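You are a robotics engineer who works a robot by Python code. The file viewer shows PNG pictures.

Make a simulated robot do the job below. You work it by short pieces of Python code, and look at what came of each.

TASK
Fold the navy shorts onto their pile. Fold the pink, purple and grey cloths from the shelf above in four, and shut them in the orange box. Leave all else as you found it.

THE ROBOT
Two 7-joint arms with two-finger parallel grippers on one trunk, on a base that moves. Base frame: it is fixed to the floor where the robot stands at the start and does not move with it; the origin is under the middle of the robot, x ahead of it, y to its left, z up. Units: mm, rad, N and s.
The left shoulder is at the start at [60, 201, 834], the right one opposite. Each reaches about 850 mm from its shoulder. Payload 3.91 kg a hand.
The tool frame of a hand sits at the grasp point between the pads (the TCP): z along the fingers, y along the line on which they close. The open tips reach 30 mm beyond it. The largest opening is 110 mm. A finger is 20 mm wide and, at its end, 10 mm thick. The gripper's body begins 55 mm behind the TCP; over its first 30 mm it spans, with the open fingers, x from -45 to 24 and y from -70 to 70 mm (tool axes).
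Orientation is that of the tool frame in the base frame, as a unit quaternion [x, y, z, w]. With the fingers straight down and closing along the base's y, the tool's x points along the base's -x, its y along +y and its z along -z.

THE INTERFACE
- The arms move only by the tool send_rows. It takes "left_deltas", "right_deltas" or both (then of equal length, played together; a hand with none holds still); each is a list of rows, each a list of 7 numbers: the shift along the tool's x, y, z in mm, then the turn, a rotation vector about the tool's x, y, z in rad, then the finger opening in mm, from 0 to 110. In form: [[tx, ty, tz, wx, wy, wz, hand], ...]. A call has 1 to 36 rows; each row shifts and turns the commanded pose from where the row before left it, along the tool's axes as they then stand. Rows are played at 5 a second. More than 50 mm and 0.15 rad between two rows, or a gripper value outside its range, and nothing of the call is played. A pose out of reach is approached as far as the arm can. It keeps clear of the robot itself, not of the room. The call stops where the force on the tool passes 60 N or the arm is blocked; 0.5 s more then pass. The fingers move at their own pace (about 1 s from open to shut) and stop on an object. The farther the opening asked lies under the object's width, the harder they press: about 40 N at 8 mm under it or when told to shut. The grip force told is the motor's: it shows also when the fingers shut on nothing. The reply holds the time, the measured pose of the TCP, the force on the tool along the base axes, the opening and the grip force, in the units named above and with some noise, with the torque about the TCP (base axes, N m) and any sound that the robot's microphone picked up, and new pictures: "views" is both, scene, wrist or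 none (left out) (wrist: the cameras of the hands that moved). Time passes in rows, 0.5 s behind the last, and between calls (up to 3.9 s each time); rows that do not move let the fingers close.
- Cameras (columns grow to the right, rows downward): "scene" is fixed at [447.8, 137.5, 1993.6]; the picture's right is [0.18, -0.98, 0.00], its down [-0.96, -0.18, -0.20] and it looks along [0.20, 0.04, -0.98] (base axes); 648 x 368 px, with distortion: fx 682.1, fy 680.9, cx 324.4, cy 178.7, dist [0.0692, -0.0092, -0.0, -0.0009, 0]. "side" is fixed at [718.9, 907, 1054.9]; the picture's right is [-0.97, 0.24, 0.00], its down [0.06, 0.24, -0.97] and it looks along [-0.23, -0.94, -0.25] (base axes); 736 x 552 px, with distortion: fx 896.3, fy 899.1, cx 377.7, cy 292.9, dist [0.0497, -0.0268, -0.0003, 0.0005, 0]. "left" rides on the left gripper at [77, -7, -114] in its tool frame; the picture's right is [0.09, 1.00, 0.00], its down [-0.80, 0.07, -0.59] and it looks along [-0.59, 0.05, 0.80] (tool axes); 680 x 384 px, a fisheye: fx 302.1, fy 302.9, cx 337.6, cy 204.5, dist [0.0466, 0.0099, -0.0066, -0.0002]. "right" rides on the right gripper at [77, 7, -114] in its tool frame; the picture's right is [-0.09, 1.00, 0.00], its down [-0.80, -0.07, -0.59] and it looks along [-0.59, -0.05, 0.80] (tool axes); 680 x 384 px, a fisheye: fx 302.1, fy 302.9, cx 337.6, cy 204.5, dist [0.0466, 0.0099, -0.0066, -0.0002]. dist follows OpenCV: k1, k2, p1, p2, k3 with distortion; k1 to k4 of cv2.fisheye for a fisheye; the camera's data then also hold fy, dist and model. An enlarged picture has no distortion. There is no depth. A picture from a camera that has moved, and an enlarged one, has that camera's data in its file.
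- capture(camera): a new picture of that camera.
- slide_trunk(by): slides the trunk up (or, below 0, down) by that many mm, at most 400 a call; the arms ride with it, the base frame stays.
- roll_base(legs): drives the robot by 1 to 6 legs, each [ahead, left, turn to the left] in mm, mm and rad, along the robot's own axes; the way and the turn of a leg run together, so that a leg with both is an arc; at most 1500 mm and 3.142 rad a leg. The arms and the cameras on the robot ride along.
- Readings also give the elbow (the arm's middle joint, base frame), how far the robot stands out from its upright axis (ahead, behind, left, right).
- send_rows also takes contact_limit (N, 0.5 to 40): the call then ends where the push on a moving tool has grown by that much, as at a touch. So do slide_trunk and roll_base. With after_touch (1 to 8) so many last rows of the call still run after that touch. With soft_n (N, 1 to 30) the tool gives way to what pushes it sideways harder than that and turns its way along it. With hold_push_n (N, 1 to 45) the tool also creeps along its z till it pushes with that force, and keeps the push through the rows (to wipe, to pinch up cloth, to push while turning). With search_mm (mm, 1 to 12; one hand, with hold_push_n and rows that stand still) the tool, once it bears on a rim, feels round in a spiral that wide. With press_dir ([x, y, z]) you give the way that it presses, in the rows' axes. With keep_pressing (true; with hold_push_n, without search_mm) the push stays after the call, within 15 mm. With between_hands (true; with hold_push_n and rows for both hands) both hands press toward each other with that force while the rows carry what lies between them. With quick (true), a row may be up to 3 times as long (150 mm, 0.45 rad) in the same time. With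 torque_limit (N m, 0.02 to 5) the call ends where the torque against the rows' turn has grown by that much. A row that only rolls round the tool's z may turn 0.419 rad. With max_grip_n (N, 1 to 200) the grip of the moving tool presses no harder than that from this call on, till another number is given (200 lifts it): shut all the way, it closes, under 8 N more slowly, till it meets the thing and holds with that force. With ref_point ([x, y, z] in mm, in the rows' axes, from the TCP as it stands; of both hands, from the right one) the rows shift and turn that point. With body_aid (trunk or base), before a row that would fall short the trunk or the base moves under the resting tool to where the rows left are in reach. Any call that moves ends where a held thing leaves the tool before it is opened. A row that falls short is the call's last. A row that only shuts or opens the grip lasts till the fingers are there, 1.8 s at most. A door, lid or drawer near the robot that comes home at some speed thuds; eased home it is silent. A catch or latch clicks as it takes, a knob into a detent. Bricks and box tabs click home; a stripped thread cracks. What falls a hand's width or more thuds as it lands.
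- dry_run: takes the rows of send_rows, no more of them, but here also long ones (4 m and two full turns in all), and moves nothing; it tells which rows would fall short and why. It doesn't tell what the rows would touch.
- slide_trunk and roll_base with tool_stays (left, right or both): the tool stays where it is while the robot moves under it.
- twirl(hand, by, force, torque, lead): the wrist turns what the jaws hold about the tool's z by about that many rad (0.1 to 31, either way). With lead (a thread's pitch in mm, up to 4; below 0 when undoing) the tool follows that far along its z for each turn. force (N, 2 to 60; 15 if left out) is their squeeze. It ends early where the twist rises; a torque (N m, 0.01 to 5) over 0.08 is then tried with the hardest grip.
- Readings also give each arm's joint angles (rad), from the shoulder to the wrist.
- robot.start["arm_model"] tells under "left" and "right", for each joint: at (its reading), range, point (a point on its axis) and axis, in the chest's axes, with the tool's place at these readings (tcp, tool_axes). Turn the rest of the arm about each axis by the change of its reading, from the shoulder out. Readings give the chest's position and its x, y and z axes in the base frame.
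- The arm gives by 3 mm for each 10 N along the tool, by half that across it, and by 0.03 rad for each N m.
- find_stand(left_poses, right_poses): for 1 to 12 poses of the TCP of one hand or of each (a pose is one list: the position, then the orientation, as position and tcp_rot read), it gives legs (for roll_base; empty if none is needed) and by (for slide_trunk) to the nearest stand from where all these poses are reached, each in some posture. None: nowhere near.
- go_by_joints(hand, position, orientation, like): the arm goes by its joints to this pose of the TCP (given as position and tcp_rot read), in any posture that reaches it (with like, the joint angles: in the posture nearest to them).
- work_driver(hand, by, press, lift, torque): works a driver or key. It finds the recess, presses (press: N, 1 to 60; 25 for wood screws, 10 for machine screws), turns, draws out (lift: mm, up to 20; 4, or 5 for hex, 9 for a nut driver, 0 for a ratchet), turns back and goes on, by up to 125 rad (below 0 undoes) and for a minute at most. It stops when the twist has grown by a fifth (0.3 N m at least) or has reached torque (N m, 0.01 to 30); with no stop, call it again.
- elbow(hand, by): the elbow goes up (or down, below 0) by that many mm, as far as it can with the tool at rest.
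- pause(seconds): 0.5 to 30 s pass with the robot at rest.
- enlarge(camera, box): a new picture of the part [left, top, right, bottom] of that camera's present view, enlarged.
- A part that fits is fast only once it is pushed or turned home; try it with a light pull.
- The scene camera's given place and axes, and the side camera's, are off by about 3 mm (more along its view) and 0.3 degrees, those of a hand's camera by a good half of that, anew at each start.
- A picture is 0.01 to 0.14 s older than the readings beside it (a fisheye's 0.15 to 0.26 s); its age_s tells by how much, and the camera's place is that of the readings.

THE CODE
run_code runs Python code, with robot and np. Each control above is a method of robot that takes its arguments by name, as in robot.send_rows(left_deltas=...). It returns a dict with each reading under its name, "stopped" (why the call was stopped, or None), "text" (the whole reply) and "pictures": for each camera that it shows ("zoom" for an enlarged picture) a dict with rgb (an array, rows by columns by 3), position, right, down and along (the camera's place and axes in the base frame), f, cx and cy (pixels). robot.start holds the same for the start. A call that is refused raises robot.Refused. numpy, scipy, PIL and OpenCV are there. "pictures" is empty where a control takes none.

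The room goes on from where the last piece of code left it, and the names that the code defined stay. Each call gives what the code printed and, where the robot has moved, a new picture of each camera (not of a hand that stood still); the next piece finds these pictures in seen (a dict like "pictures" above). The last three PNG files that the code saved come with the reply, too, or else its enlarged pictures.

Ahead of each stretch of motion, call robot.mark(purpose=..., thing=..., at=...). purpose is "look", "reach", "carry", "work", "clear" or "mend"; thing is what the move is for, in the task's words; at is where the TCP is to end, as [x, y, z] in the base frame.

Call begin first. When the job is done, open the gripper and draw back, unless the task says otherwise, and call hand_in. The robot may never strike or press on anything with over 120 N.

Request:
begin()

```text
The code runs in /workdir/runs/start0.
clock: 0.0
left_position: [355.6, 337.8, 915.1]
left_tcp_rot: [-0.001, 1.0, -0.001, -0.001]
left_ft_force: [0.0, 0.0, 0.0]
left_moment: [0.0, 0.0, 0.0]
left_finger_gap: 110.2
left_finger_force: 0.2
left_joint angles: [0.103, -0.045, 0.003, 1.684, -0.349, 1.473, -0.07]
left_elbow: [45.0, 316.0, 1152.0]
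right_position: [367.6, -84.9, 942.5]
right_tcp_rot: [0.0, 1.0, -0.002, -0.001]
right_ft_force: [0.0, 0.0, 0.0]
right_moment: [0.0, 0.0, 0.0]
right_finger_gap: 110.2
right_finger_force: 0.0
right_joint angles: [-0.442, 0.222, 0.211, 1.595, -0.325, 1.552, 0.696]
right_elbow: [127.0, -285.0, 1155.0]
trunk travel left (down, up): [-278.0, 312.0]
robot x, y, heading: [-2.2, -1.3, 0.001]
stands out: [420.0, 290.0, 410.0, 360.0]
chest position: [1.0, 0.4, 833.7]
chest axes: [[1.0, 0.0, -0.0011], [0.0, 1.0, -0.0005], [0.0011, 0.0005, 1.0]]
at 0 s; pictures: scene, right, left, side
```

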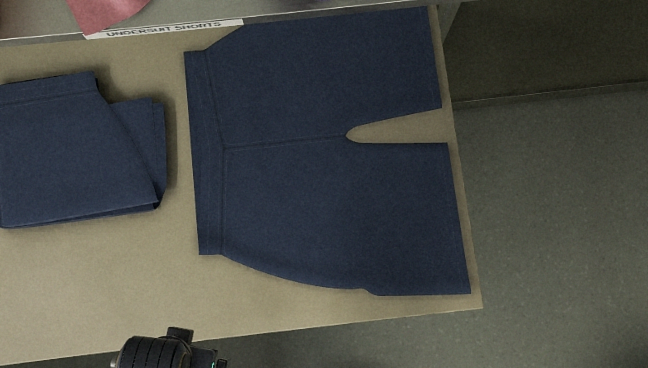

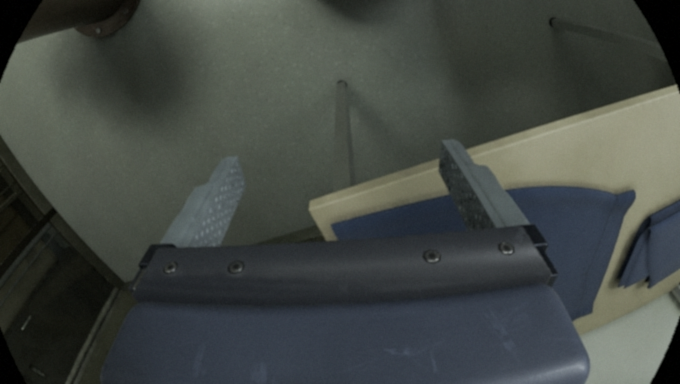

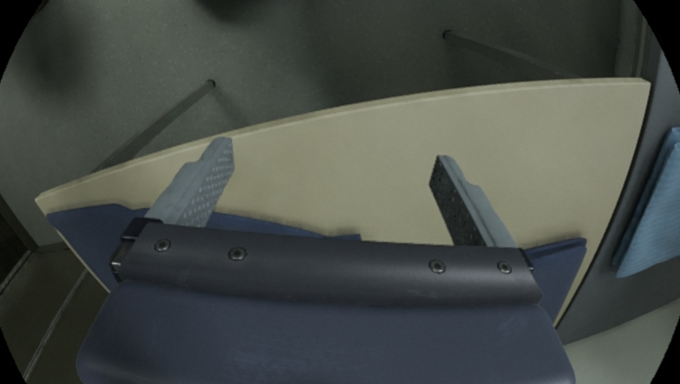

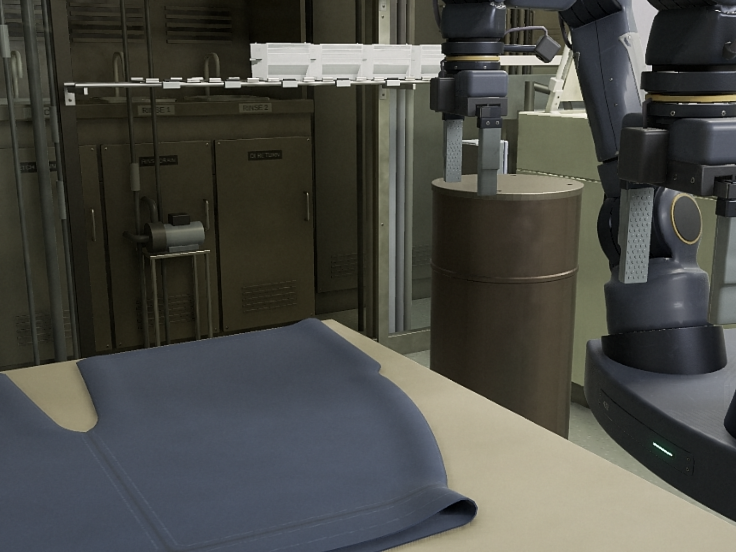

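```python
import json
s=robot.start
print(s.keys())
for k,v in s['pictures'].items():
    print(k,{a:(b if a!='rgb' else b.shape) for a,b in v.items()})
print(s['arm_model'])
print(s['text'])
from PIL import Image
for k,v in s['pictures'].items():
    Image.fromarray(v['rgb']).save(f'/tmp/start_{k}.png')
import os; print(os.getcwd(), os.listdir('.'))
r=robot.enlarge(camera='scene',box=[0,0,324,184])
r=robot.enlarge(camera='scene',box=[0,60,220,260])
```

```text
dict_keys(['stopped', 'text', 'clock', 'left_position', 'left_tcp_rot', 'left_ft_force', 'left_moment', 'left_finger_gap', 'left_finger_force', 'left_joint angles', 'left_elbow', 'right_position', 'right_tcp_rot', 'right_ft_force', 'right_moment', 'right_finger_gap', 'right_finger_force', 'right_joint angles', 'right_elbow', 'trunk travel left (down, up)', 'robot x, y, heading', 'stands out', 'chest position', 'chest axes', 'pictures', 'arm_model'])
scene {'position': array([ 447.8,  137.5, 1993.6]), 'right': array([ 0.1823, -0.9832,  0.    ]), 'down': array([-0.9625, -0.1784, -0.2041]), 'along': array([ 0.2007,  0.0372, -0.9789]), 'f': 682.1, 'cx': 324.4, 'cy': 178.7, 'fy': 680.9, 'dist': array([ 0.0692, -0.0092, -0.    , -0.0009,  0.    ]), 'model': 'radial', 'age_s': 0.095, 'rgb': (368, 648, 3)}
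right {'position': array([ 290.3,  -77. , 1056.6]), 'right': array([ 0.0878,  0.9962, -0.0019]), 'down': array([ 0.802 , -0.0696,  0.5932]), 'along': array([ 0.5909, -0.0536, -0.805 ]), 'f': 302.1, 'cx': 337.6, 'cy': 204.5, 'fy': 302.9, 'dist': array([ 0.0466,  0.0099, -0.0066, -0.0002]), 'model': 'fisheye', 'age_s': 0.188, 'rgb': (384, 680, 3)}
left {'position': array([ 277.4,  331.4, 1029.5]), 'right': array([-8.990e-02,  9.959e-01,  5.000e-04]), 'down': array([0.8019, 0.0721, 0.5931]), 'along': array([ 0.5907,  0.0537, -0.8052]), 'f': 302.1, 'cx': 337.6, 'cy': 204.5, 'fy': 302.9, 'dist': array([ 0.0466,  0.0099, -0.0066, -0.0002]), 'model': 'fisheye', 'age_s': 0.233, 'rgb': (384, 680, 3)}
side {'position': array([ 718.9,  907. , 1054.9]), 'right': array([-0.972 ,  0.2352,  0.    ]), 'down': array([ 0.0587,  0.2427, -0.9683]), 'along': array([-0.2277, -0.9411, -0.2498]), 'f': 896.3, 'cx': 377.7, 'cy': 292.9, 'fy': 899.1, 'dist': array([ 0.0497, -0.0268, -0.0003,  0.0005,  0.    ]), 'model': 'radial', 'age_s': 0.114, 'rgb': (552, 736, 3)}
{'left': {'at': [0.10245, -0.04503, 0.00262, 1.68424, -0.34907, 1.47253, -0.06946], 'range': [[-2.25147, 2.25147], [-1.46608, 2.05949], [-2.56563, 2.56563], [0.03491, 2.6529], [-2.86234, 2.86234], [-2.00713, 2.00713], [-3.00197, 3.00197]], 'point': [[59.2, 145.9, -150.8], [59.0, 201.0, 0.4], [54.4, 235.3, 95.7], [43.5, 315.2, 318.1], [142.7, 322.2, 308.4], [353.3, 337.0, 287.8], [353.4, 337.0, 217.8]], 'axis': [[-0.0011, 0.3425, 0.9395], [-0.1019, 0.9346, -0.3408], [0.0459, -0.3378, -0.9401], [-0.0993, 0.9349, -0.3408], [-0.9928, -0.07, 0.0971], [-0.0704, 0.9975, -0.0004], [-0.001, 0.0003, 1.0]], 'slides': [False, False, False, False, False, False, False], 'tcp': [353.5, 337.0, 82.8], 'tool_axes': [[-1.0, -0.001, -0.001], [-0.001, 1.0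, -0.0003], [0.001, -0.0003, -1.0]]}, 'right': {'at': [-0.44192, 0.22131, 0.21101, 1.59593, -0.32393, 1.55177, 0.69604], 'range': [[-2.25147, 2.25147], [-1.46608, 2.05949], [-2.56563, 2.56563], [0.03491, 2.6529], [-2.86234, 2.86234], [-2.00713, 2.00713], [-3.00197, 3.00197]], 'point': [[59.2, -146.5, -151.0], [59.0, -201.8, 0.2], [79.1, -226.8, 96.4], [125.7, -285.2, 320.9], [202.4, -221.2, 318.9], [365.2, -85.3, 314.8], [365.3, -85.5, 244.8]], 'axis': [[0.0011, 0.3433, -0.9392], [-0.428, 0.849, 0.3099], [0.1974, -0.2468, 0.9488], [-0.6032, 0.7324, 0.316], [0.7676, 0.6406, -0.0195], [-0.6408, 0.7677, -0.0023], [0.0011, -0.0022, -1.0]], 'slides': [False, False, False, False, False, False, False], 'tcp': [365.5, -85.8, 109.8], 'tool_axes': [[-1.0, 0.0005, -0.0011], [0.0005, 1.0, -0.0022], [0.0011, -0.0022, -1.0]]}}
clock: 0.0
left_position: [355.6, 337.8, 915.1]
left_tcp_rot: [-0.001, 1.0, -0.001, -0.001]
left_ft_force: [0.0, 0.0, 0.0]
left_moment: [0.0, 0.0, 0.0]
left_finger_gap: 110.2
left_finger_force: 0.2
left_joint angles: [0.103, -0.045, 0.003, 1.684, -0.349, 1.473, -0.07]
left_elbow: [45.0, 316.0, 1152.0]
right_position: [367.6, -84.9, 942.5]
right_tcp_rot: [0.0, 1.0, -0.002, -0.001]
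right_ft_force: [0.0, 0.0, 0.0]
right_moment: [0.0, 0.0, 0.0]
right_finger_gap: 110.2
right_finger_force: 0.0
right_joint angles: [-0.442, 0.222, 0.211, 1.595, -0.325, 1.552, 0.696]
right_elbow: [127.0, -285.0, 1155.0]
trunk travel left (down, up): [-278.0, 312.0]
robot x, y, heading: [-2.2, -1.3, 0.001]
stands out: [420.0, 290.0, 410.0, 360.0]
chest position: [1.0, 0.4, 833.7]
chest axes: [[1.0, 0.0, -0.0011], [0.0, 1.0, -0.0005], [0.0011, 0.0005, 1.0]]
/workdir/runs/start0 ['now.json', '.link', '.new', '.mark', '.shown', 'printed.txt', 'pics']
at 0 s; pictures: start_right.png, start_left.png, start_side.png
```

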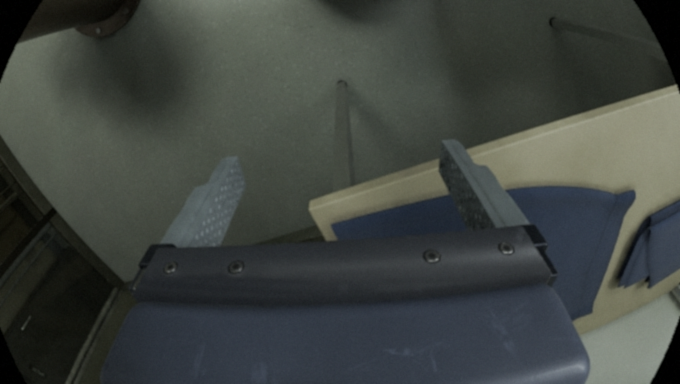

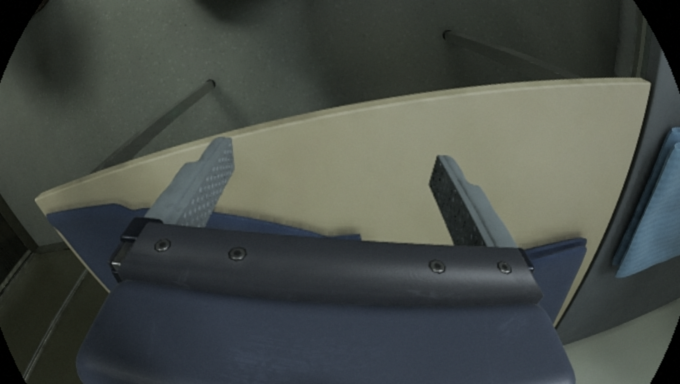

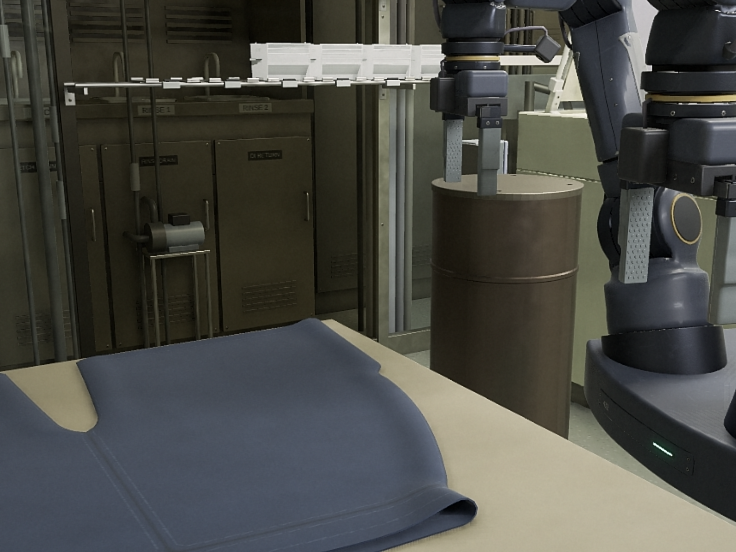

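```python
r1=robot.enlarge(camera='scene',box=[0,0,324,184])
r2=robot.enlarge(camera='scene',box=[0,50,240,260])
r3=robot.enlarge(camera='scene',box=[170,0,520,320])
print(r1['pictures']['zoom'].keys(), r1['pictures']['zoom']['rgb'].shape)
```

```text
dict_keys(['position', 'right', 'down', 'along', 'f', 'cx', 'cy', 'age_s', 'rgb']) (372, 648, 3)
at 0 s; pictures: 004_zoom.png, 005_zoom.png, 006_zoom.png
```

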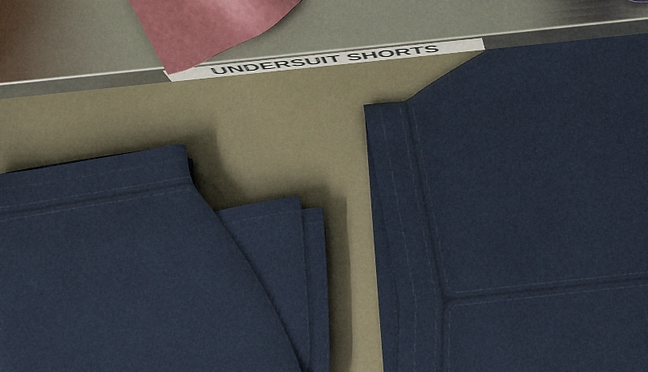

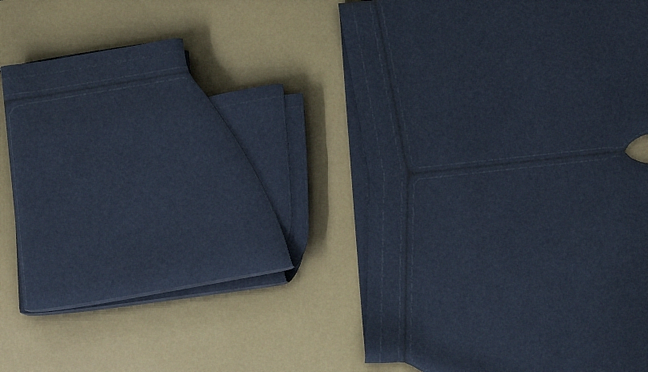

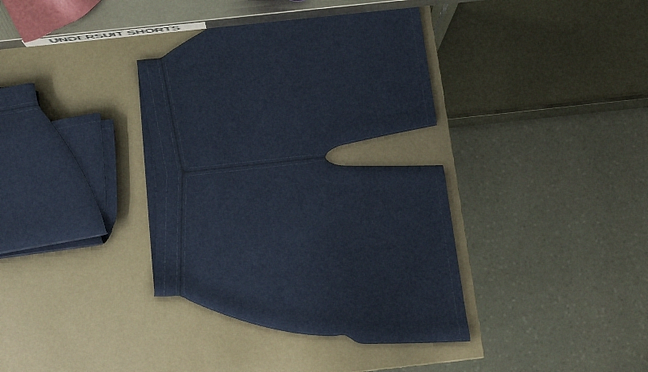

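```python
r1=robot.enlarge(camera='scene',box=[0,0,400,45])
r2=robot.enlarge(camera='scene',box=[0,0,170,40])
r3=robot.enlarge(camera='scene',box=[0,0,170,368])
for r in (r1,r2,r3):
    print({a:(b if a!='rgb' else b.shape) for a,b in r['pictures']['zoom'].items()})
```

```text
{'position': array([ 447.8,  137.5, 1993.6]), 'right': array([ 0.1823, -0.9832,  0.    ]), 'down': array([-0.9625, -0.1784, -0.2041]), 'along': array([ 0.2007,  0.0372, -0.9789]), 'f': 1122.1, 'cx': 523.9, 'cy': 312.6, 'age_s': 0.095, 'rgb': (372, 648, 3)}
{'position': array([ 447.8,  137.5, 1993.6]), 'right': array([ 0.1823, -0.9832,  0.    ]), 'down': array([-0.9625, -0.1784, -0.2041]), 'along': array([ 0.2007,  0.0372, -0.9789]), 'f': 2672.0, 'cx': 1247.5, 'cy': 744.5, 'age_s': 0.095, 'rgb': (372, 648, 3)}
{'position': array([ 447.8,  137.5, 1993.6]), 'right': array([ 0.1823, -0.9832,  0.    ]), 'down': array([-0.9625, -0.1784, -0.2041]), 'along': array([ 0.2007,  0.0372, -0.9789]), 'f': 694.4, 'cx': 336.9, 'cy': 180.7, 'age_s': 0.095, 'rgb': (372, 648, 3)}
at 0 s; pictures: 007_zoom.png, 008_zoom.png, 009_zoom.png
```

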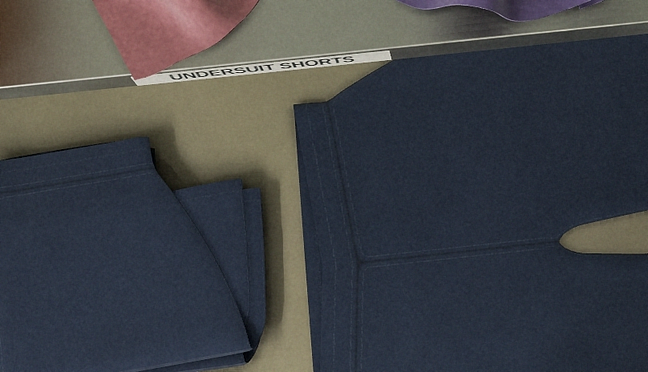

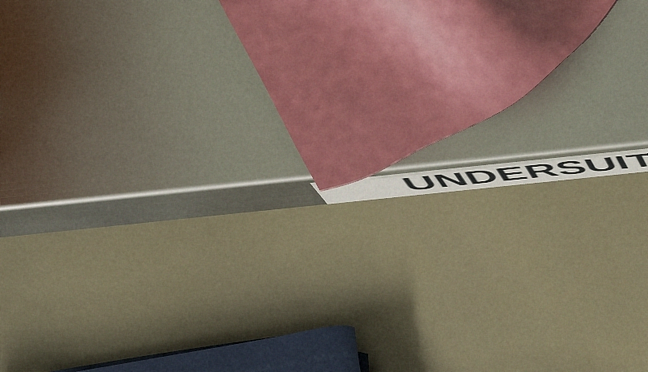

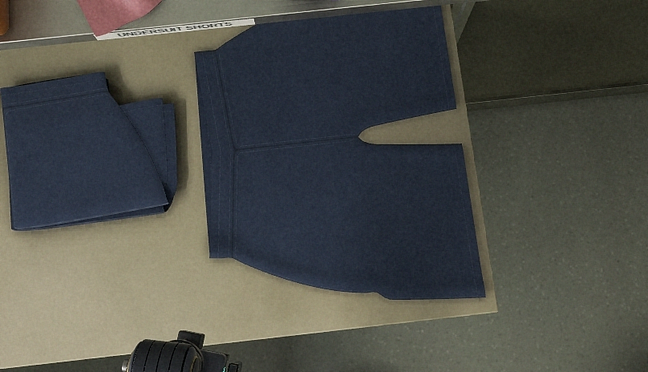

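```python
import cv2
from scipy.spatial.transform import Rotation as Rot
def camK(p):
    return np.array([[p['f'],0,p['cx']],[0,p.get('fy',p['f']),p['cy']],[0,0,1.]])
def camR(p):
    return np.array([p['right'],p['down'],p['along']],float)
def ray(p,uv):
    uv=np.array(uv,float).reshape(-1,1,2)
    K=camK(p)
    if p.get('model')=='fisheye':
        # own undistort
        x=(uv[:,0,0]-K[0,2])/K[0,0]; y=(uv[:,0,1]-K[1,2])/K[1,1]
        rd=np.hypot(x,y); k=p['dist']; th=rd.copy()
        for _ in range(30):
            f=th*(1+k[0]*th**2+k[1]*th**4+k[2]*th**6+k[3]*th**8)-rd
            df=1+3*k[0]*th**2+5*k[1]*th**4+7*k[2]*th**6+9*k[3]*th**8
            th-=f/df
        sc=np.sin(th)/np.maximum(rd,1e-9)
        d=np.c_[x*sc,y*sc,np.cos(th)]
    else:
        n=cv2.undistortPoints(uv,K,np.array(p['dist'],float) if 'dist' in p else None).reshape(-1,2)
        d=np.c_[n,np.ones(len(n))]
    d=d@camR(p)
    return d/np.linalg.norm(d,axis=1,keepdims=True)
def onz(p,uv,z):
    d=ray(p,uv); o=np.array(p['position'],float)
    t=(z-o[2])/d[:,2]
    return o+d*t[:,None]
def proj(p,P):
    P=np.array(P,float).reshape(-1,3)
    c=(P-np.array(p['position']))@camR(p).T
    K=camK(p)
    if p.get('model')=='fisheye':
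        r=np.hypot(c[:,0],c[:,1]); th=np.arctan2(r,c[:,2]); k=p['dist']
        rd=th*(1+k[0]*th**2+k[1]*th**4+k[2]*th**6+k[3]*th**8)
        x=c[:,0]/np.maximum(r,1e-9)*rd; y=c[:,1]/np.maximum(r,1e-9)*rd
        out=np.c_[x*K[0,0]+K[0,2],y*K[1,1]+K[1,2]]
        out[th>1.6]=-1e4
        return out
    x=c[:,0]/c[:,2]; y=c[:,1]/c[:,2]
    if 'dist' in p:
        k1,k2,p1,p2,k3=p['dist']; r2=x*x+y*y
        f=1+k1*r2+k2*r2**2+k3*r2**3
        x,y=x*f+2*p1*x*y+p2*(r2+2*x*x), y*f+p1*(r2+2*y*y)+2*p2*x*y
    out=np.c_[x*K[0,0]+K[0,2],y*K[1,1]+K[1,2]]
    out[c[:,2]<=0]=-1e4
    return out
def tri(*obs):
    A=np.zeros((3,3));b=np.zeros(3);L=[]
    for p,uv in obs:
        d=ray(p,uv)[0];o=np.array(p['position'],float)
        M=np.eye(3)-np.outer(d,d);A+=M;b+=M@o;L.append((o,M))
    X=np.linalg.solve(A,b)
    return X.round(1),[round(float(np.linalg.norm(M@(X-o))),1) for o,M in L]
def ortho(p,z,x0,x1,y0,y1,s=1.0,grid=50,name=None,gain=1.0):
    # top view: up = +x, left = +y
    xs=np.arange(x1,x0,-1/s); ys=np.arange(y1,y0,-1/s)
    X,Y=np.meshgrid(xs,ys,indexing='ij')
    uv=proj(p,np.c_[X.ravel(),Y.ravel(),np.full(X.size,z)]).astype(np.float32)
    im=cv2.remap(np.ascontiguousarray(p['rgb']),uv[:,0].reshape(X.shape),uv[:,1].reshape(X.shape),cv2.INTER_CUBIC)
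    im=np.clip(im.astype(float)*gain,0,255).astype(np.uint8)
    if grid:
        ov=im.copy()
        for x in range(int(np.ceil(x0/grid))*grid,int(x1)+1,grid):
            r=int(round((x1-x)*s)); cv2.line(ov,(0,r),(im.shape[1],r),(255,255,0),1)
        for y in range(int(np.ceil(y0/grid))*grid,int(y1)+1,grid):
            c=int(round((y1-y)*s)); cv2.line(ov,(c,0),(c,im.shape[0]),(255,255,0),1)
        im=cv2.addWeighted(ov,0.25,im,0.75,0)
        for x in range(int(np.ceil(x0/grid))*grid,int(x1)+1,grid):
            r=int(round((x1-x)*s)); cv2.putText(im,str(x),(2,r-2),0,0.38,(255,255,255),1)
        for y in range(int(np.ceil(y0/grid))*grid,int(y1)+1,grid):
            c=int(round((y1-y)*s)); cv2.putText(im,str(y),(c+2,11),0,0.38,(255,255,255),1)
    if name: Image.fromarray(im).save(name)
    return im
def save(p,name,scale=2,gamma=1.0,box=None):
    im=p['rgb'] if isinstance(p,dict) else p
    if box: im=im[box[1]:box[3],box[0]:box[2]]
    im=cv2.resize(np.ascontiguousarray(im),None,fx=scale,fy=scale,interpolation=cv2.INTER_CUBIC)
    if gamma!=1: im=(255*(im/255.)**gamma).astype(np.uint8)
    Image.fromarray(im).save(name)
P0=s['pictures']
print('table corner',tri((P0['scene'],(483,309)),(P0['side'],(332,319)),(P0['right'],(309,201)),(P0['left'],(35,198))))
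print('crotch',tri((P0['scene'],(346,136)),(P0['side'],(85,431))))
print('hem near',tri((P0['scene'],(471,293)),(P0['side'],(313,318)),(P0['right'],(331,224))))
print('waist near',tri((P0['scene'],(199,254)),(P0['side'],(477,507)),(P0['right'],(634,191))))
save(P0['left'],'a.png',2,0.7); save(P0['right'],'b.png',2,0.7); save(P0['scene'],'c.png',2,0.7)
```

```text
table corner (array([ 518.9, -137.7,  744.3]), [2.2, 6.1, 7.3, 2.7])
crotch (array([791.9, 159.7, 751.4]), [1.0, 1.0])
hem near (array([ 546.7, -110.4,  755.7]), [2.4, 6.1, 4.2])
waist near (array([522.2, 381.5, 761.3]), [1.3, 0.3, 1.2])
at 0 s; pictures: a.png, b.png, c.png
```

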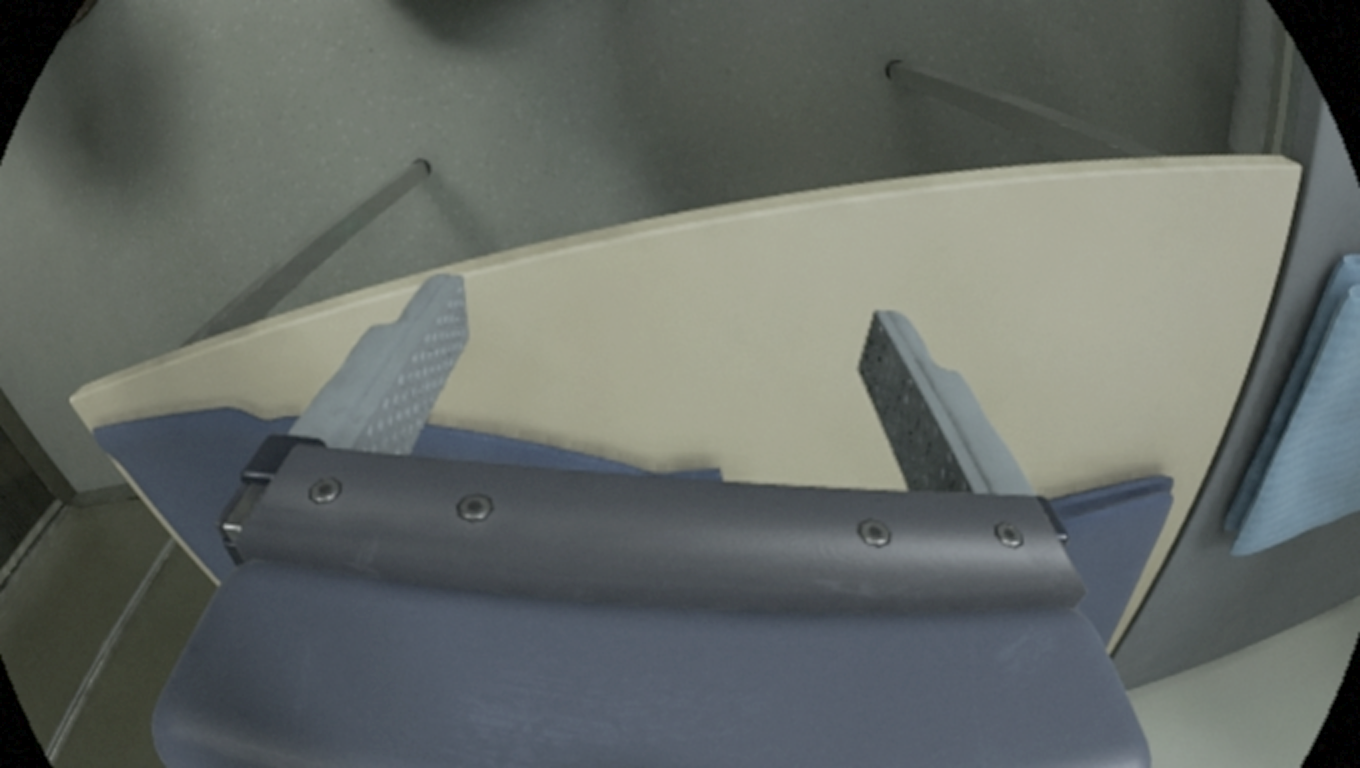

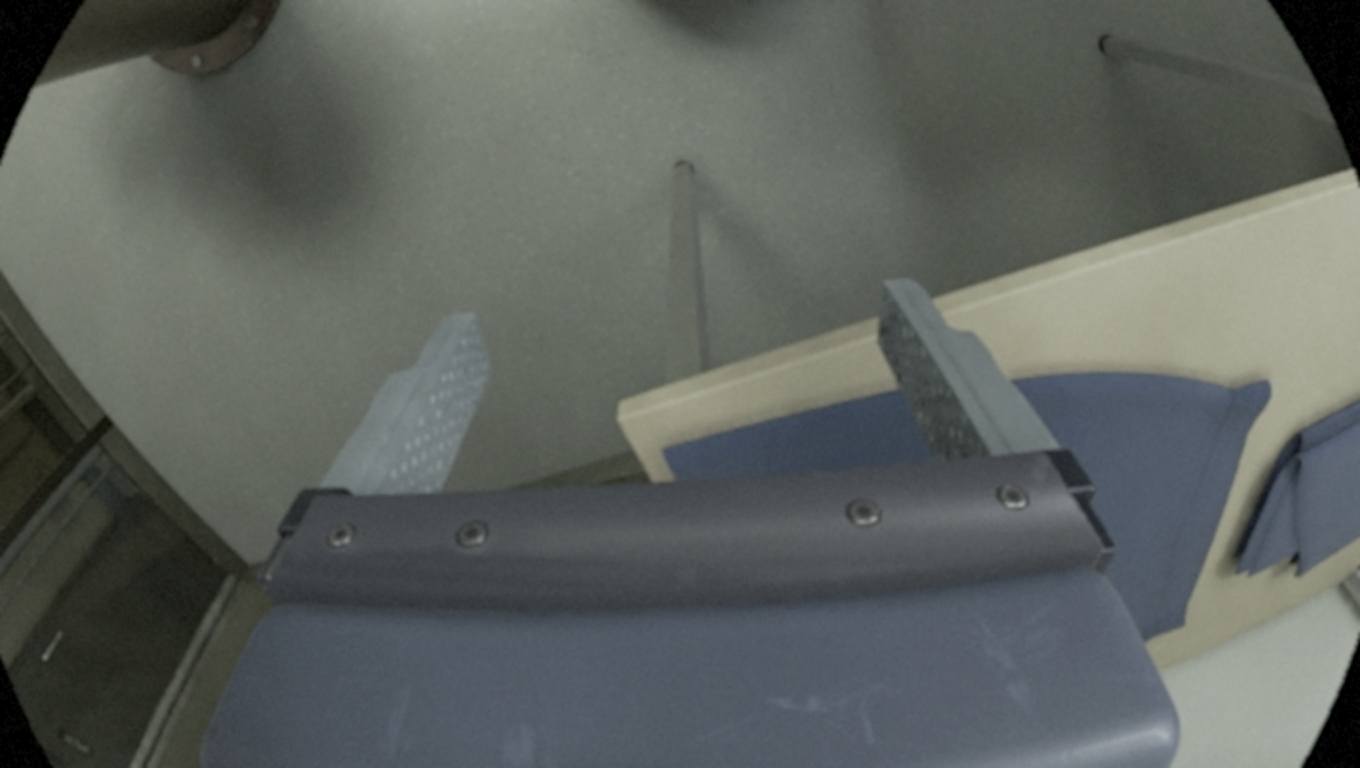

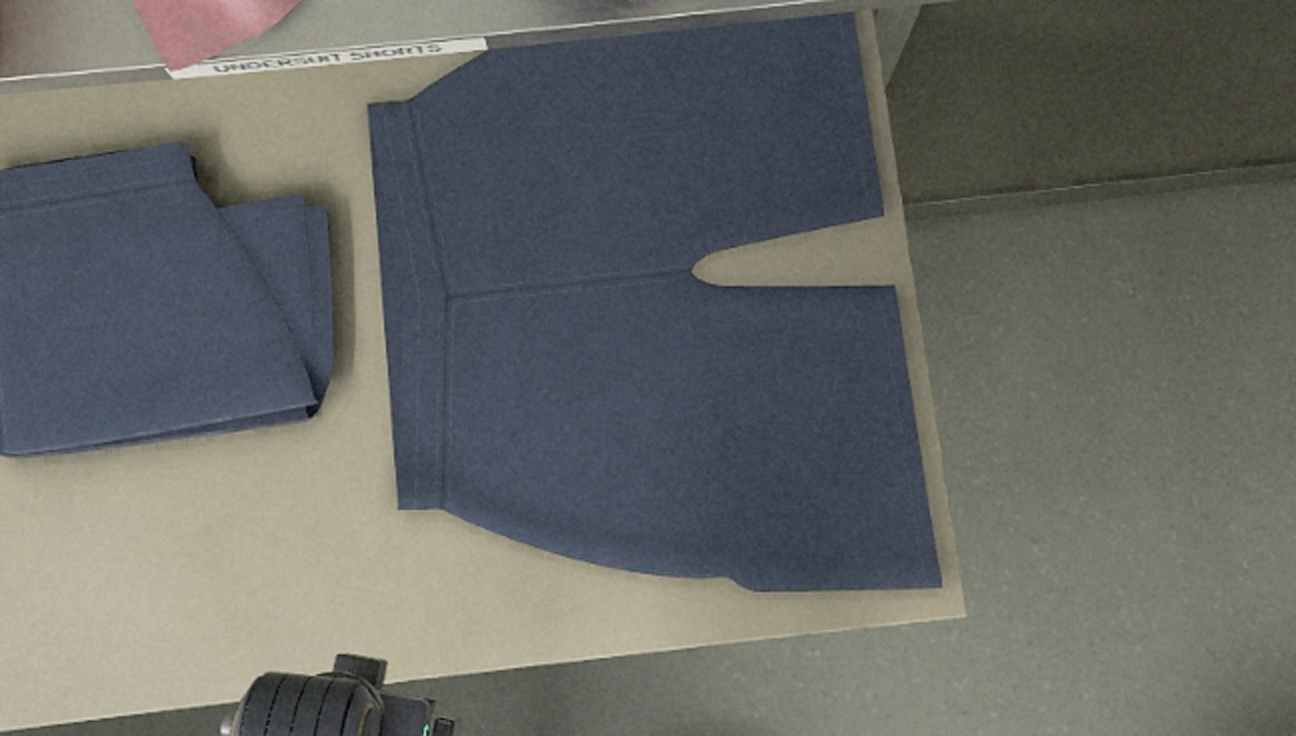

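```python
Z=748
zf=robot.enlarge(camera='scene',box=[0,0,648,368])['pictures']['zoom']
ortho(zf,Z,300,1150,-250,900,1.0,name='a.png',gain=1.4)
ortho(P0['left'],Z,300,1150,-250,1100,0.9,name='b.png',gain=1.2)
ortho(P0['right'],Z,300,1250,-250,1100,0.9,name='c.png',gain=1.2)
sc=P0['scene']
for n,uv in dict(waistN=(199.5,254.5),waistF=(184.5,51.5),hemNo=(471,293.5),hemNi=(447.5,142.5),hemFi=(442,107.5),hemF_vis=(427,7),crotch=(346,136),seam=(224,148.5),tcorner=(483,308),tedge=(0,365),tright=(437,5)).items():
    print(n,onz(sc,uv,752).round(0))
```

```text
waistN [[523. 381. 752.]]
waistF [[900. 495. 752.]]
hemNo [[ 544. -111.  752.]]
hemNi [[813. -30. 752.]]
hemFi [[879.  -9. 752.]]
hemF_vis [[1076.   50.  752.]]
crotch [[791. 160. 752.]]
seam [[725. 380. 752.]]
tcorner [[ 522. -136.  752.]]
tedge [[277. 675. 752.]]
tright [[1084.   32.  752.]]
at 0 s; pictures: a.png, b.png, c.png
```

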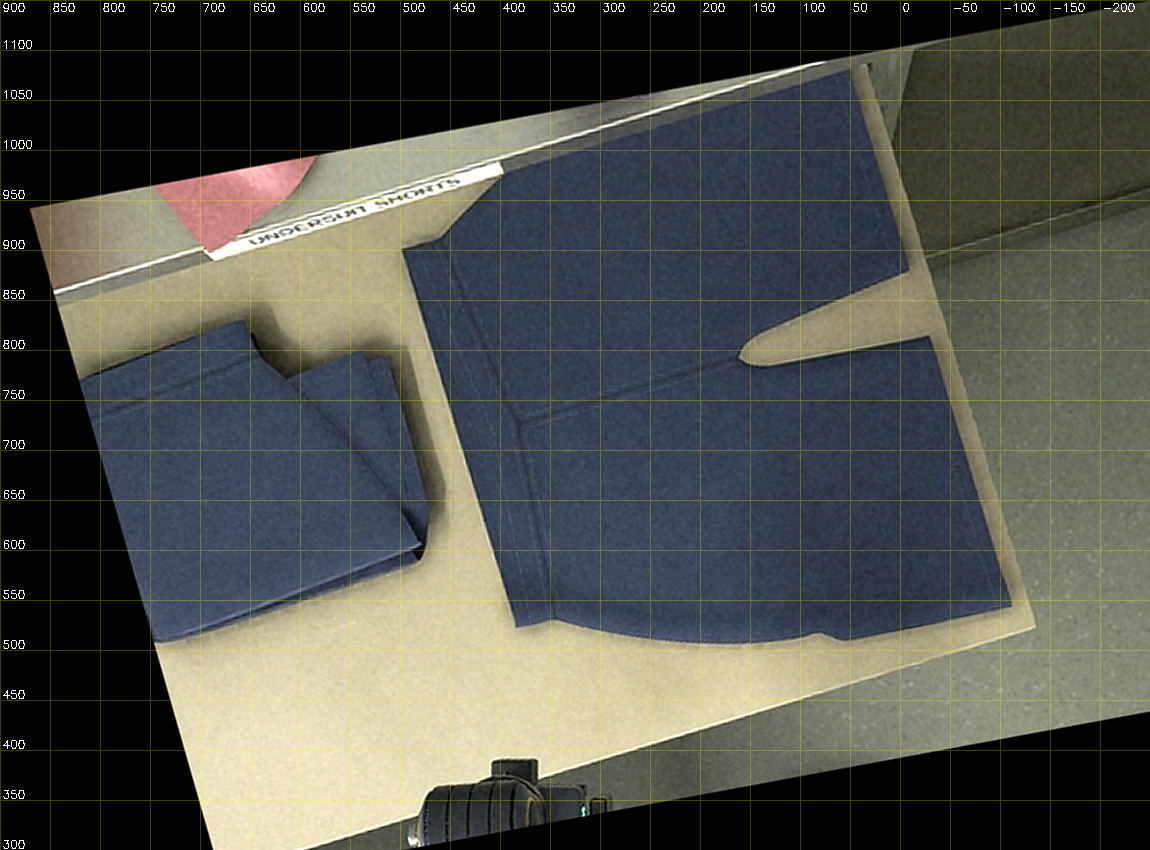

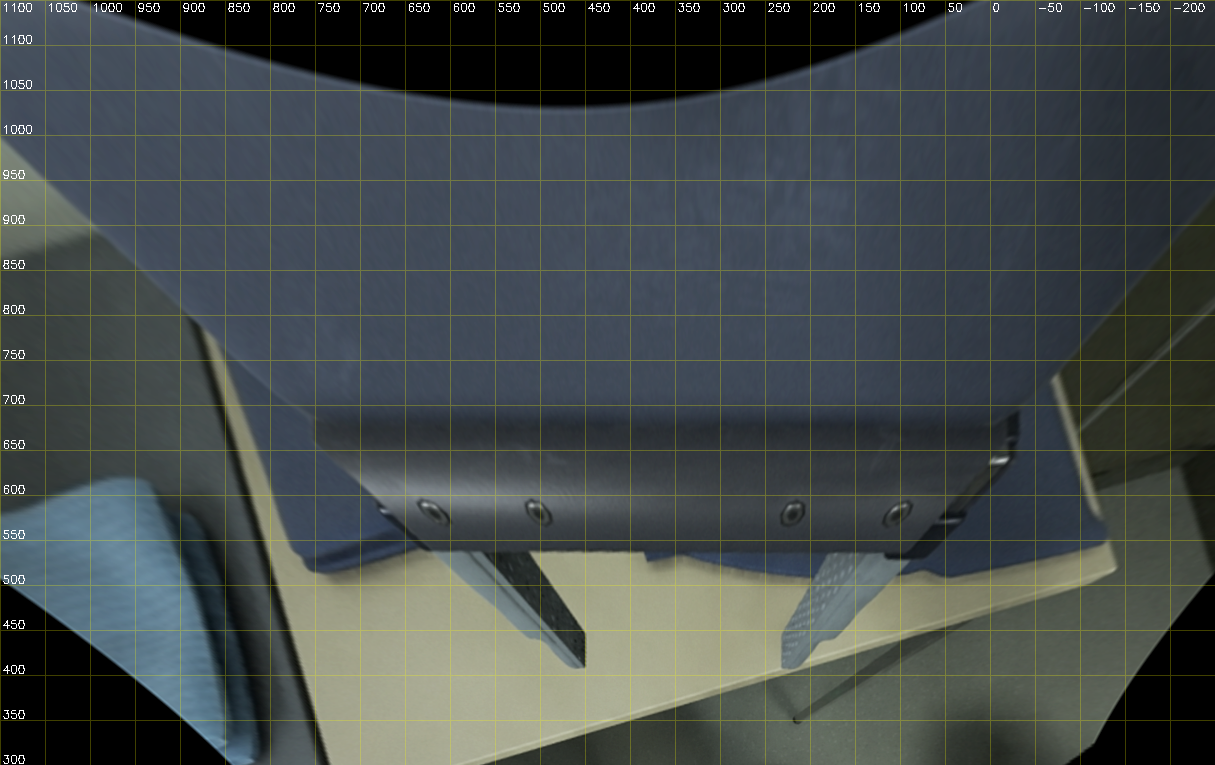

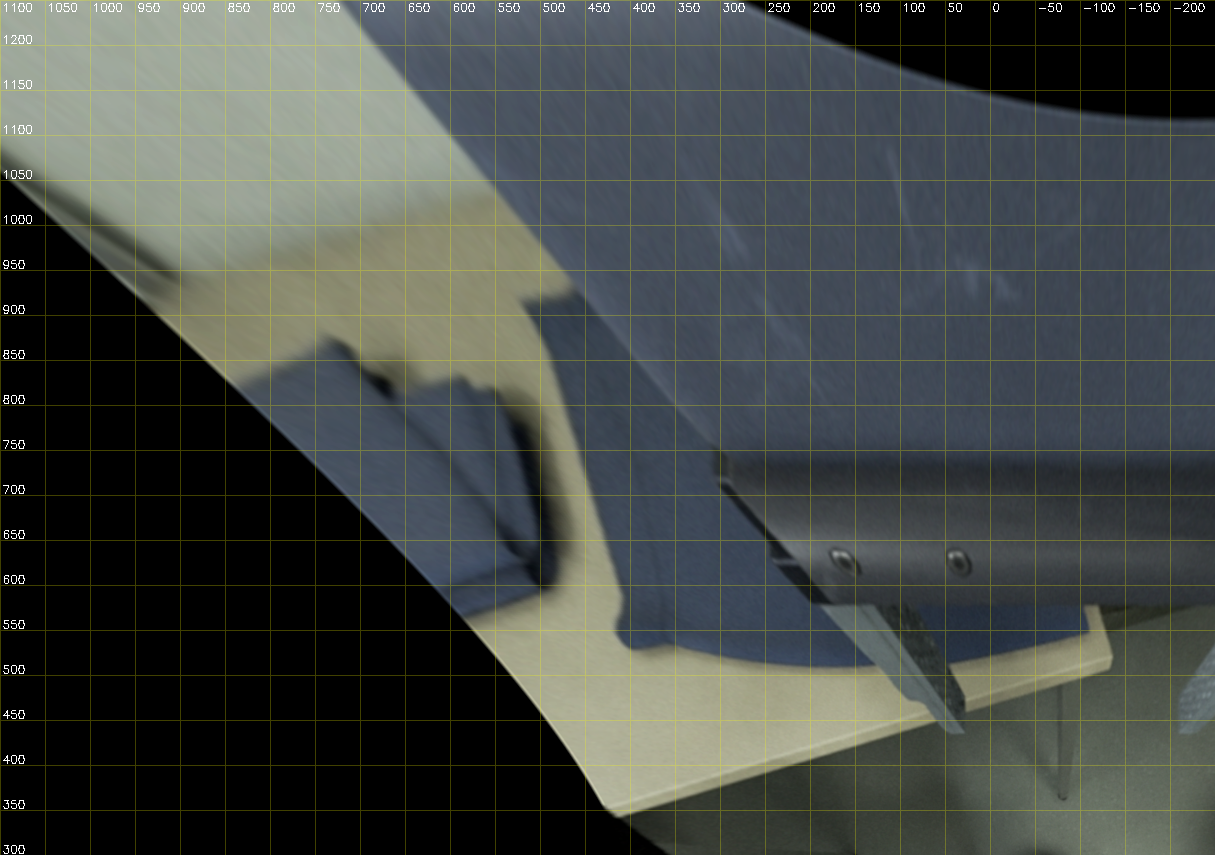

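```python
a=robot.enlarge(camera='side',box=[400,0,736,252])['pictures']['zoom']
b=robot.enlarge(camera='side',box=[300,400,520,552])['pictures']['zoom']
c=robot.enlarge(camera='side',box=[0,280,420,552])['pictures']['zoom']
print(onz(P0['left'],(650,82),748))
d=ray(P0['side'],(586,375))[0]; o=P0['side']['position']
for y in (100,0,-100): print(o+d*(y-o[1])/d[1])
for uv in [(700,510),(640,455),(600,420),(590,340)]:
    d=ray(P0['side'],uv)[0]
    print(uv,[ (o+d*(y-o[1])/d[1]).round(0) for y in (200,100,0,-100)])
print('legs',tri((P0['left'],(211,83)),(P0['right'],(342,83))),tri((P0['left'],(447,35)),(P0['right'],(552,22))))
```

```text
[[261.00775727 720.41271022 748.        ]]
[301.16714467 100.         739.42755214]
[249.40346991   0.         700.33555117]
[ 197.63979514 -100.          661.2435502 ]
(700, 510) [array([223., 200., 629.]), array([153., 100., 568.]), array([ 83.,  -0., 508.]), array([  13., -100.,  448.])]
(640, 455) [array([293., 200., 694.]), array([232., 100., 643.]), array([172.,   0., 592.]), array([ 112., -100.,  541.])]
(600, 420) [array([336., 200., 733.]), array([282., 100., 688.]), array([228.,   0., 642.]), array([ 174., -100.,  597.])]
(590, 340) [array([351., 200., 812.]), array([299., 100., 777.]), array([247.,   0., 743.]), array([ 195., -100.,  708.])]
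legs (array([540.5, -86. ,  16.6]), [1.2, 1.2]) (array([311.3, 691.1,  16.8]), [0.9, 0.9])
at 0 s; pictures: 011_zoom.png, 012_zoom.png, 013_zoom.png
```

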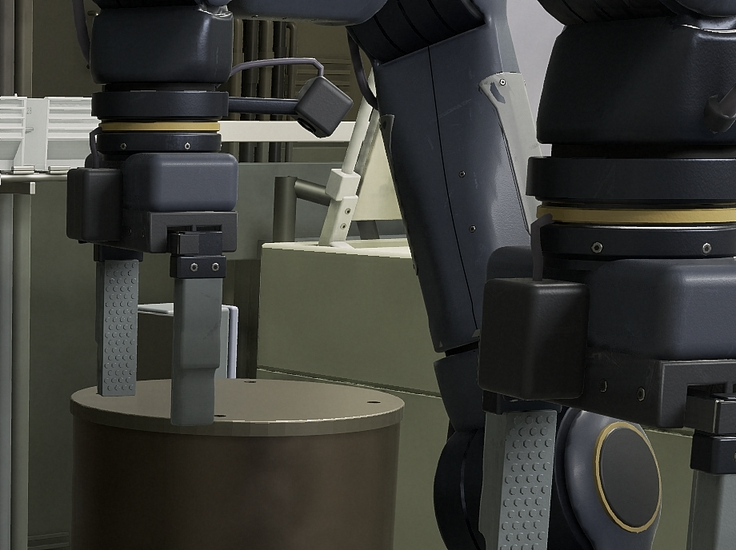

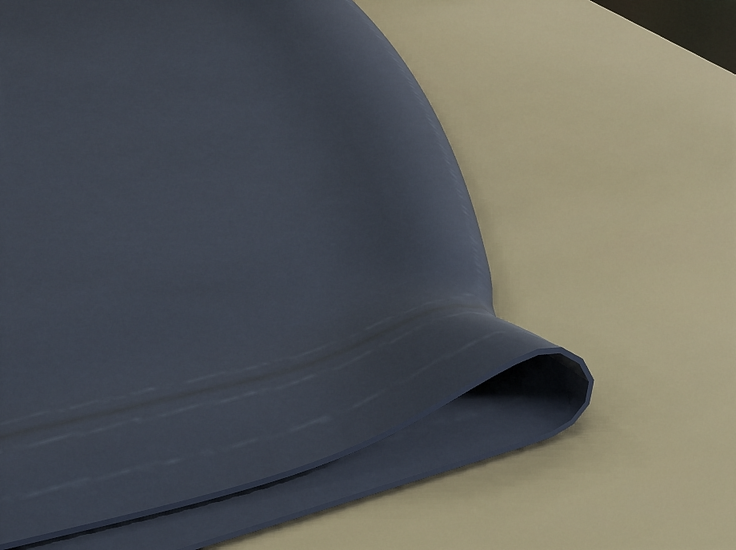

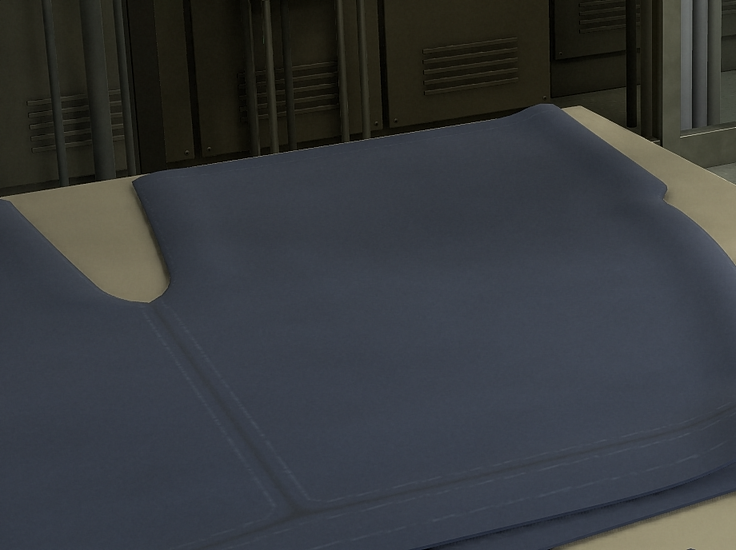

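```python
A0=0.2935; O=np.array([521.,-136.,0])
RT=Rot.from_euler('z',A0); MT=RT.as_matrix()
def W(p): return np.array(p,float)@MT.T+O      # table frame -> base frame
def T(p): return (np.array(p,float)-O)@MT      # base -> table frame
def tcam(p):
    q=dict(p); q['position']=T(p['position'])
    for k in ('right','down','along'): q[k]=np.array(p[k])@MT
    return q
def tortho(p,z,u0,u1,v0,v1,s=1.0,grid=50,name=None,gain=1.0): return ortho(tcam(p),z,u0,u1,v0,v1,s,grid,name,gain)
def tz(p,uv,z): return onz(tcam(p),uv,z).round(1)
def ttri(*obs): return tri(*[(tcam(p),uv) for p,uv in obs])
DOWN=Rot.from_quat([0,1,0,0])
def ori(yaw=0,tilt=0,roll=0,lean=0):
    # table frame; yaw: heading the fingers tilt toward (deg); tilt: fingers swing from down toward that heading; roll about tool z
    return Rot.from_euler('z',yaw,degrees=True)*Rot.from_euler('y',-tilt,degrees=True)*Rot.from_euler('x',lean,degrees=True)*DOWN*Rot.from_euler('z',roll,degrees=True)
ST=dict(robot.start)
def upd(r):
    for k,v in r.items():
        if k not in('pictures',): ST[k]=v
    return r
def pose(h): return T(ST[h+'_position']), RT.inv()*Rot.from_quat(ST[h+'_tcp_rot'])
def basepose():
    x,y,a=ST['robot x, y, heading']; p=T([x,y,0]); return p[0],p[1],a-A0
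def status(r=None):
    if r is not None: print('stopped:',r['stopped'],'|',[l for l in r['text'].split('\n') if not any(l.startswith(k) for k in ('left_','right_','clock','trunk','robot x','stands','chest'))])
    for h in('left','right'):
        p,R=pose(h); M=R.as_matrix()
        print(h,'p',p.round(1),'z',M[:,2].round(2),'y',M[:,1].round(2),'F',(np.array(ST[h+'_ft_force'])@MT).round(1),'gap',ST[h+'_finger_gap'],'grip',ST[h+'_finger_force'],'elbow',T(ST[h+'_elbow']).round(0),'q',np.round(ST[h+'_joint angles'],2))
    print('base',np.round(basepose(),3),'trunk',ST['trunk travel left (down, up)'],'out',ST['stands out'],'t',ST['clock'])
from scipy.interpolate import PchipInterpolator, CubicSpline
from scipy.spatial.transform import Slerp
GAP={'left':110.,'right':110.}
def sample(h,wps,n,start=None,ease=True):
    """wps: list of (t in 0..1, pos, Rot, gap); smooth path from the present pose"""
    p0,R0=start if start else pose(h)
    ts=[0]+[w[0] for w in wps]; Ps=[p0]+[np.array(w[1],float) for w in wps]; Rs=[R0]+[w[2] for w in wps]; Gs=[GAP[h]]+[w[3] for w in wps]
    s=np.arange(1,n+1)/n
    if ease:
        k=min(0.25,2.0/n) ; vv=np.minimum(1,np.minimum((np.arange(n)+0.7)/(k*n),(n-np.arange(n)-0.3)/(k*n))); s=np.cumsum(vv)/vv.sum()
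    s=np.clip(s*ts[-1],0,ts[-1])
    P=PchipInterpolator(ts,np.array(Ps))(s) if len(ts)>2 else np.array([p0+(Ps[1]-p0)*x/ts[-1] for x in s])
    R=Slerp(ts,Rot.concatenate(Rs))(s); G=np.interp(s,ts,Gs)
    return [(P[i],R[i],float(G[i])) for i in range(n)]
def torows(h,seq,start=None):
    p,R=start if start else pose(h); rows=[]
    for P,Rn,g in seq:
        rows.append([*map(float,R.inv().apply(np.array(P,float)-p)),*map(float,(R.inv()*Rn).as_rotvec()),float(np.clip(g,0,110))]); p,R=np.array(P,float),Rn
    return rows
def plan(left=None,right=None,speed=40,wspeed=0.13,n=None,nmin=1,starts={}):
    hs={h:w for h,w in(('left',left),('right',right)) if w}
    for m in ([n] if n else range(nmin,200)):
        seqs={h:sample(h,w,m,starts.get(h)) for h,w in hs.items()}
        rows={h:torows(h,seqs[h],starts.get(h)) for h in hs}
        if n or all(np.linalg.norm(r[:3])<=speed and np.linalg.norm(r[3:6])<=wspeed for h in rows for r in rows[h]): break
    return rows
def play(rows,verbose=True,**kw):
    n=len(next(iter(rows.values()))); k=int(np.ceil(n/36)); sz=int(np.ceil(n/k))
    for i in range(0,n,sz):
        r=upd(robot.send_rows(**{h+'_deltas':rows[h][i:i+sz] for h in rows},**kw))
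        for h in rows: GAP[h]=rows[h][min(i+sz,n)-1][6]
        if r['stopped']: break
    if verbose: status(r)
    return r
def dry(rows):
    n=len(next(iter(rows.values())))
    if n>36: print('too long',n)
    r=robot.dry_run(**{h+'_deltas':rows[h][:36] for h in rows}); print(n,'rows:',r['text']); return r
def mark(purpose,thing,at): robot.mark(purpose=purpose,thing=thing,at=[float(x) for x in W(at)])
def zoom(cam,box=None):
    full={'scene':[0,0,648,368],'side':[0,0,736,552]}.get(cam,[0,0,680,384])
    return robot.enlarge(camera=cam,box=[int(x) for x in (box or full)])['pictures']['zoom']
# arm model
AM=robot.start['arm_model']
def fk(h,q):
    m=AM[h]; M=np.eye(3); t=np.zeros(3); pts=[]
    for i in range(7):
        a=np.array(m['axis'][i]); a/=np.linalg.norm(a); pt=np.array(m['point'][i])
        pts.append(M@pt+t)
        Ri=Rot.from_rotvec(a*(q[i]-m['at'][i])).as_matrix()
        t=M@(pt-Ri@pt)+t; M=M@Ri
    return M@np.array(m['tcp'])+t, M@np.array(m['tool_axes']).T, np.array(pts)
from scipy.optimize import least_squares
def ik(h,p,R,base,zc,q0=None):
    Rb=Rot.from_euler('z',base[2]); pc=Rb.inv().apply(np.array(p,float)-[base[0],base[1],zc]); Rc=(Rb.inv()*R).as_matrix()
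    rg=np.array(AM[h]['range']); q0=np.clip(np.array(ST[h+'_joint angles'] if q0 is None else q0),rg[:,0]+0.06,rg[:,1]-0.06)
    def f(q):
        a,M,_=fk(h,q); return np.r_[a-pc,300*Rot.from_matrix(M@Rc.T).as_rotvec(),1.0*(q-q0)]
    r=least_squares(f,q0,bounds=(rg[:,0]+0.05,rg[:,1]-0.05),max_nfev=80)
    e=f(r.x); pts=Rb.apply(fk(h,r.x)[2])+[base[0],base[1],zc]
    return r.x,np.linalg.norm(e[:6]),pts
status()
tortho(zf,750,-50,720,-50,920,1.2,name='a.png',gain=1.4)
```

```text
left p [-21.3 501.4 915.1] z [-0. -0. -1.] y [ 0.29  0.96 -0.  ] F [0. 0. 0.] gap 110.2 grip 0.2 elbow [-325.  570. 1152.] q [ 0.1  -0.04  0.    1.68 -0.35  1.47 -0.07]
right p [-132.1   93.3  942.5] z [-0. -0. -1.] y [ 0.29  0.96 -0.  ] F [0. 0. 0.] gap 110.2 grip 0.0 elbow [-420.  -29. 1155.] q [-0.44  0.22  0.21  1.6  -0.32  1.55  0.7 ]
base [-4.61857e+02  2.80304e+02 -2.92000e-01] trunk [-278.0, 312.0] out [420.0, 290.0, 410.0, 360.0] t 0.0
at 0 s; pictures: a.png
```

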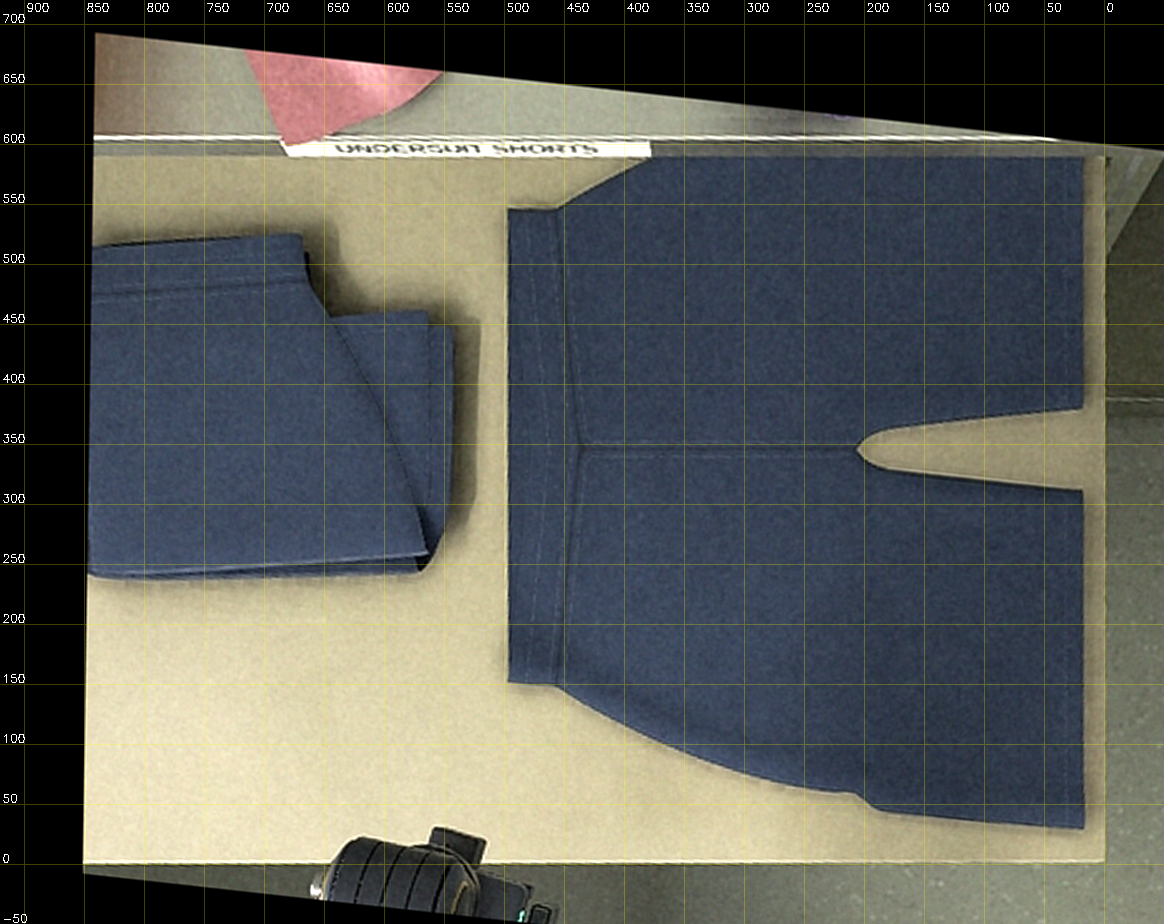

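```python
p,_=pose('left')
mark('reach','navy shorts',p+[0,0,280])
r=upd(robot.slide_trunk(by=280)); status(r)
```

```text
stopped: None | []
left p [ -20.7  501.8 1193.6] z [-0. -0. -1.] y [ 0.29  0.96 -0.  ] F [0.  0.  0.1] gap 110.2 grip 0.0 elbow [-325.  570. 1432.] q [ 0.11 -0.04  0.01  1.69 -0.35  1.47 -0.07]
right p [-131.3   93.4 1222. ] z [-0. -0. -1.] y [ 0.29  0.96 -0.  ] F [-0.1 -0.1  0.1] gap 110.2 grip 0.0 elbow [-419.  -28. 1435.] q [-0.44  0.22  0.21  1.6  -0.32  1.55  0.7 ]
base [-4.61857e+02  2.80304e+02 -2.92000e-01] trunk [-558.0, 32.0] out [420.0, 290.0, 410.0, 360.0] t 3.9
at 4 s; pictures: scene, right, left, side
```

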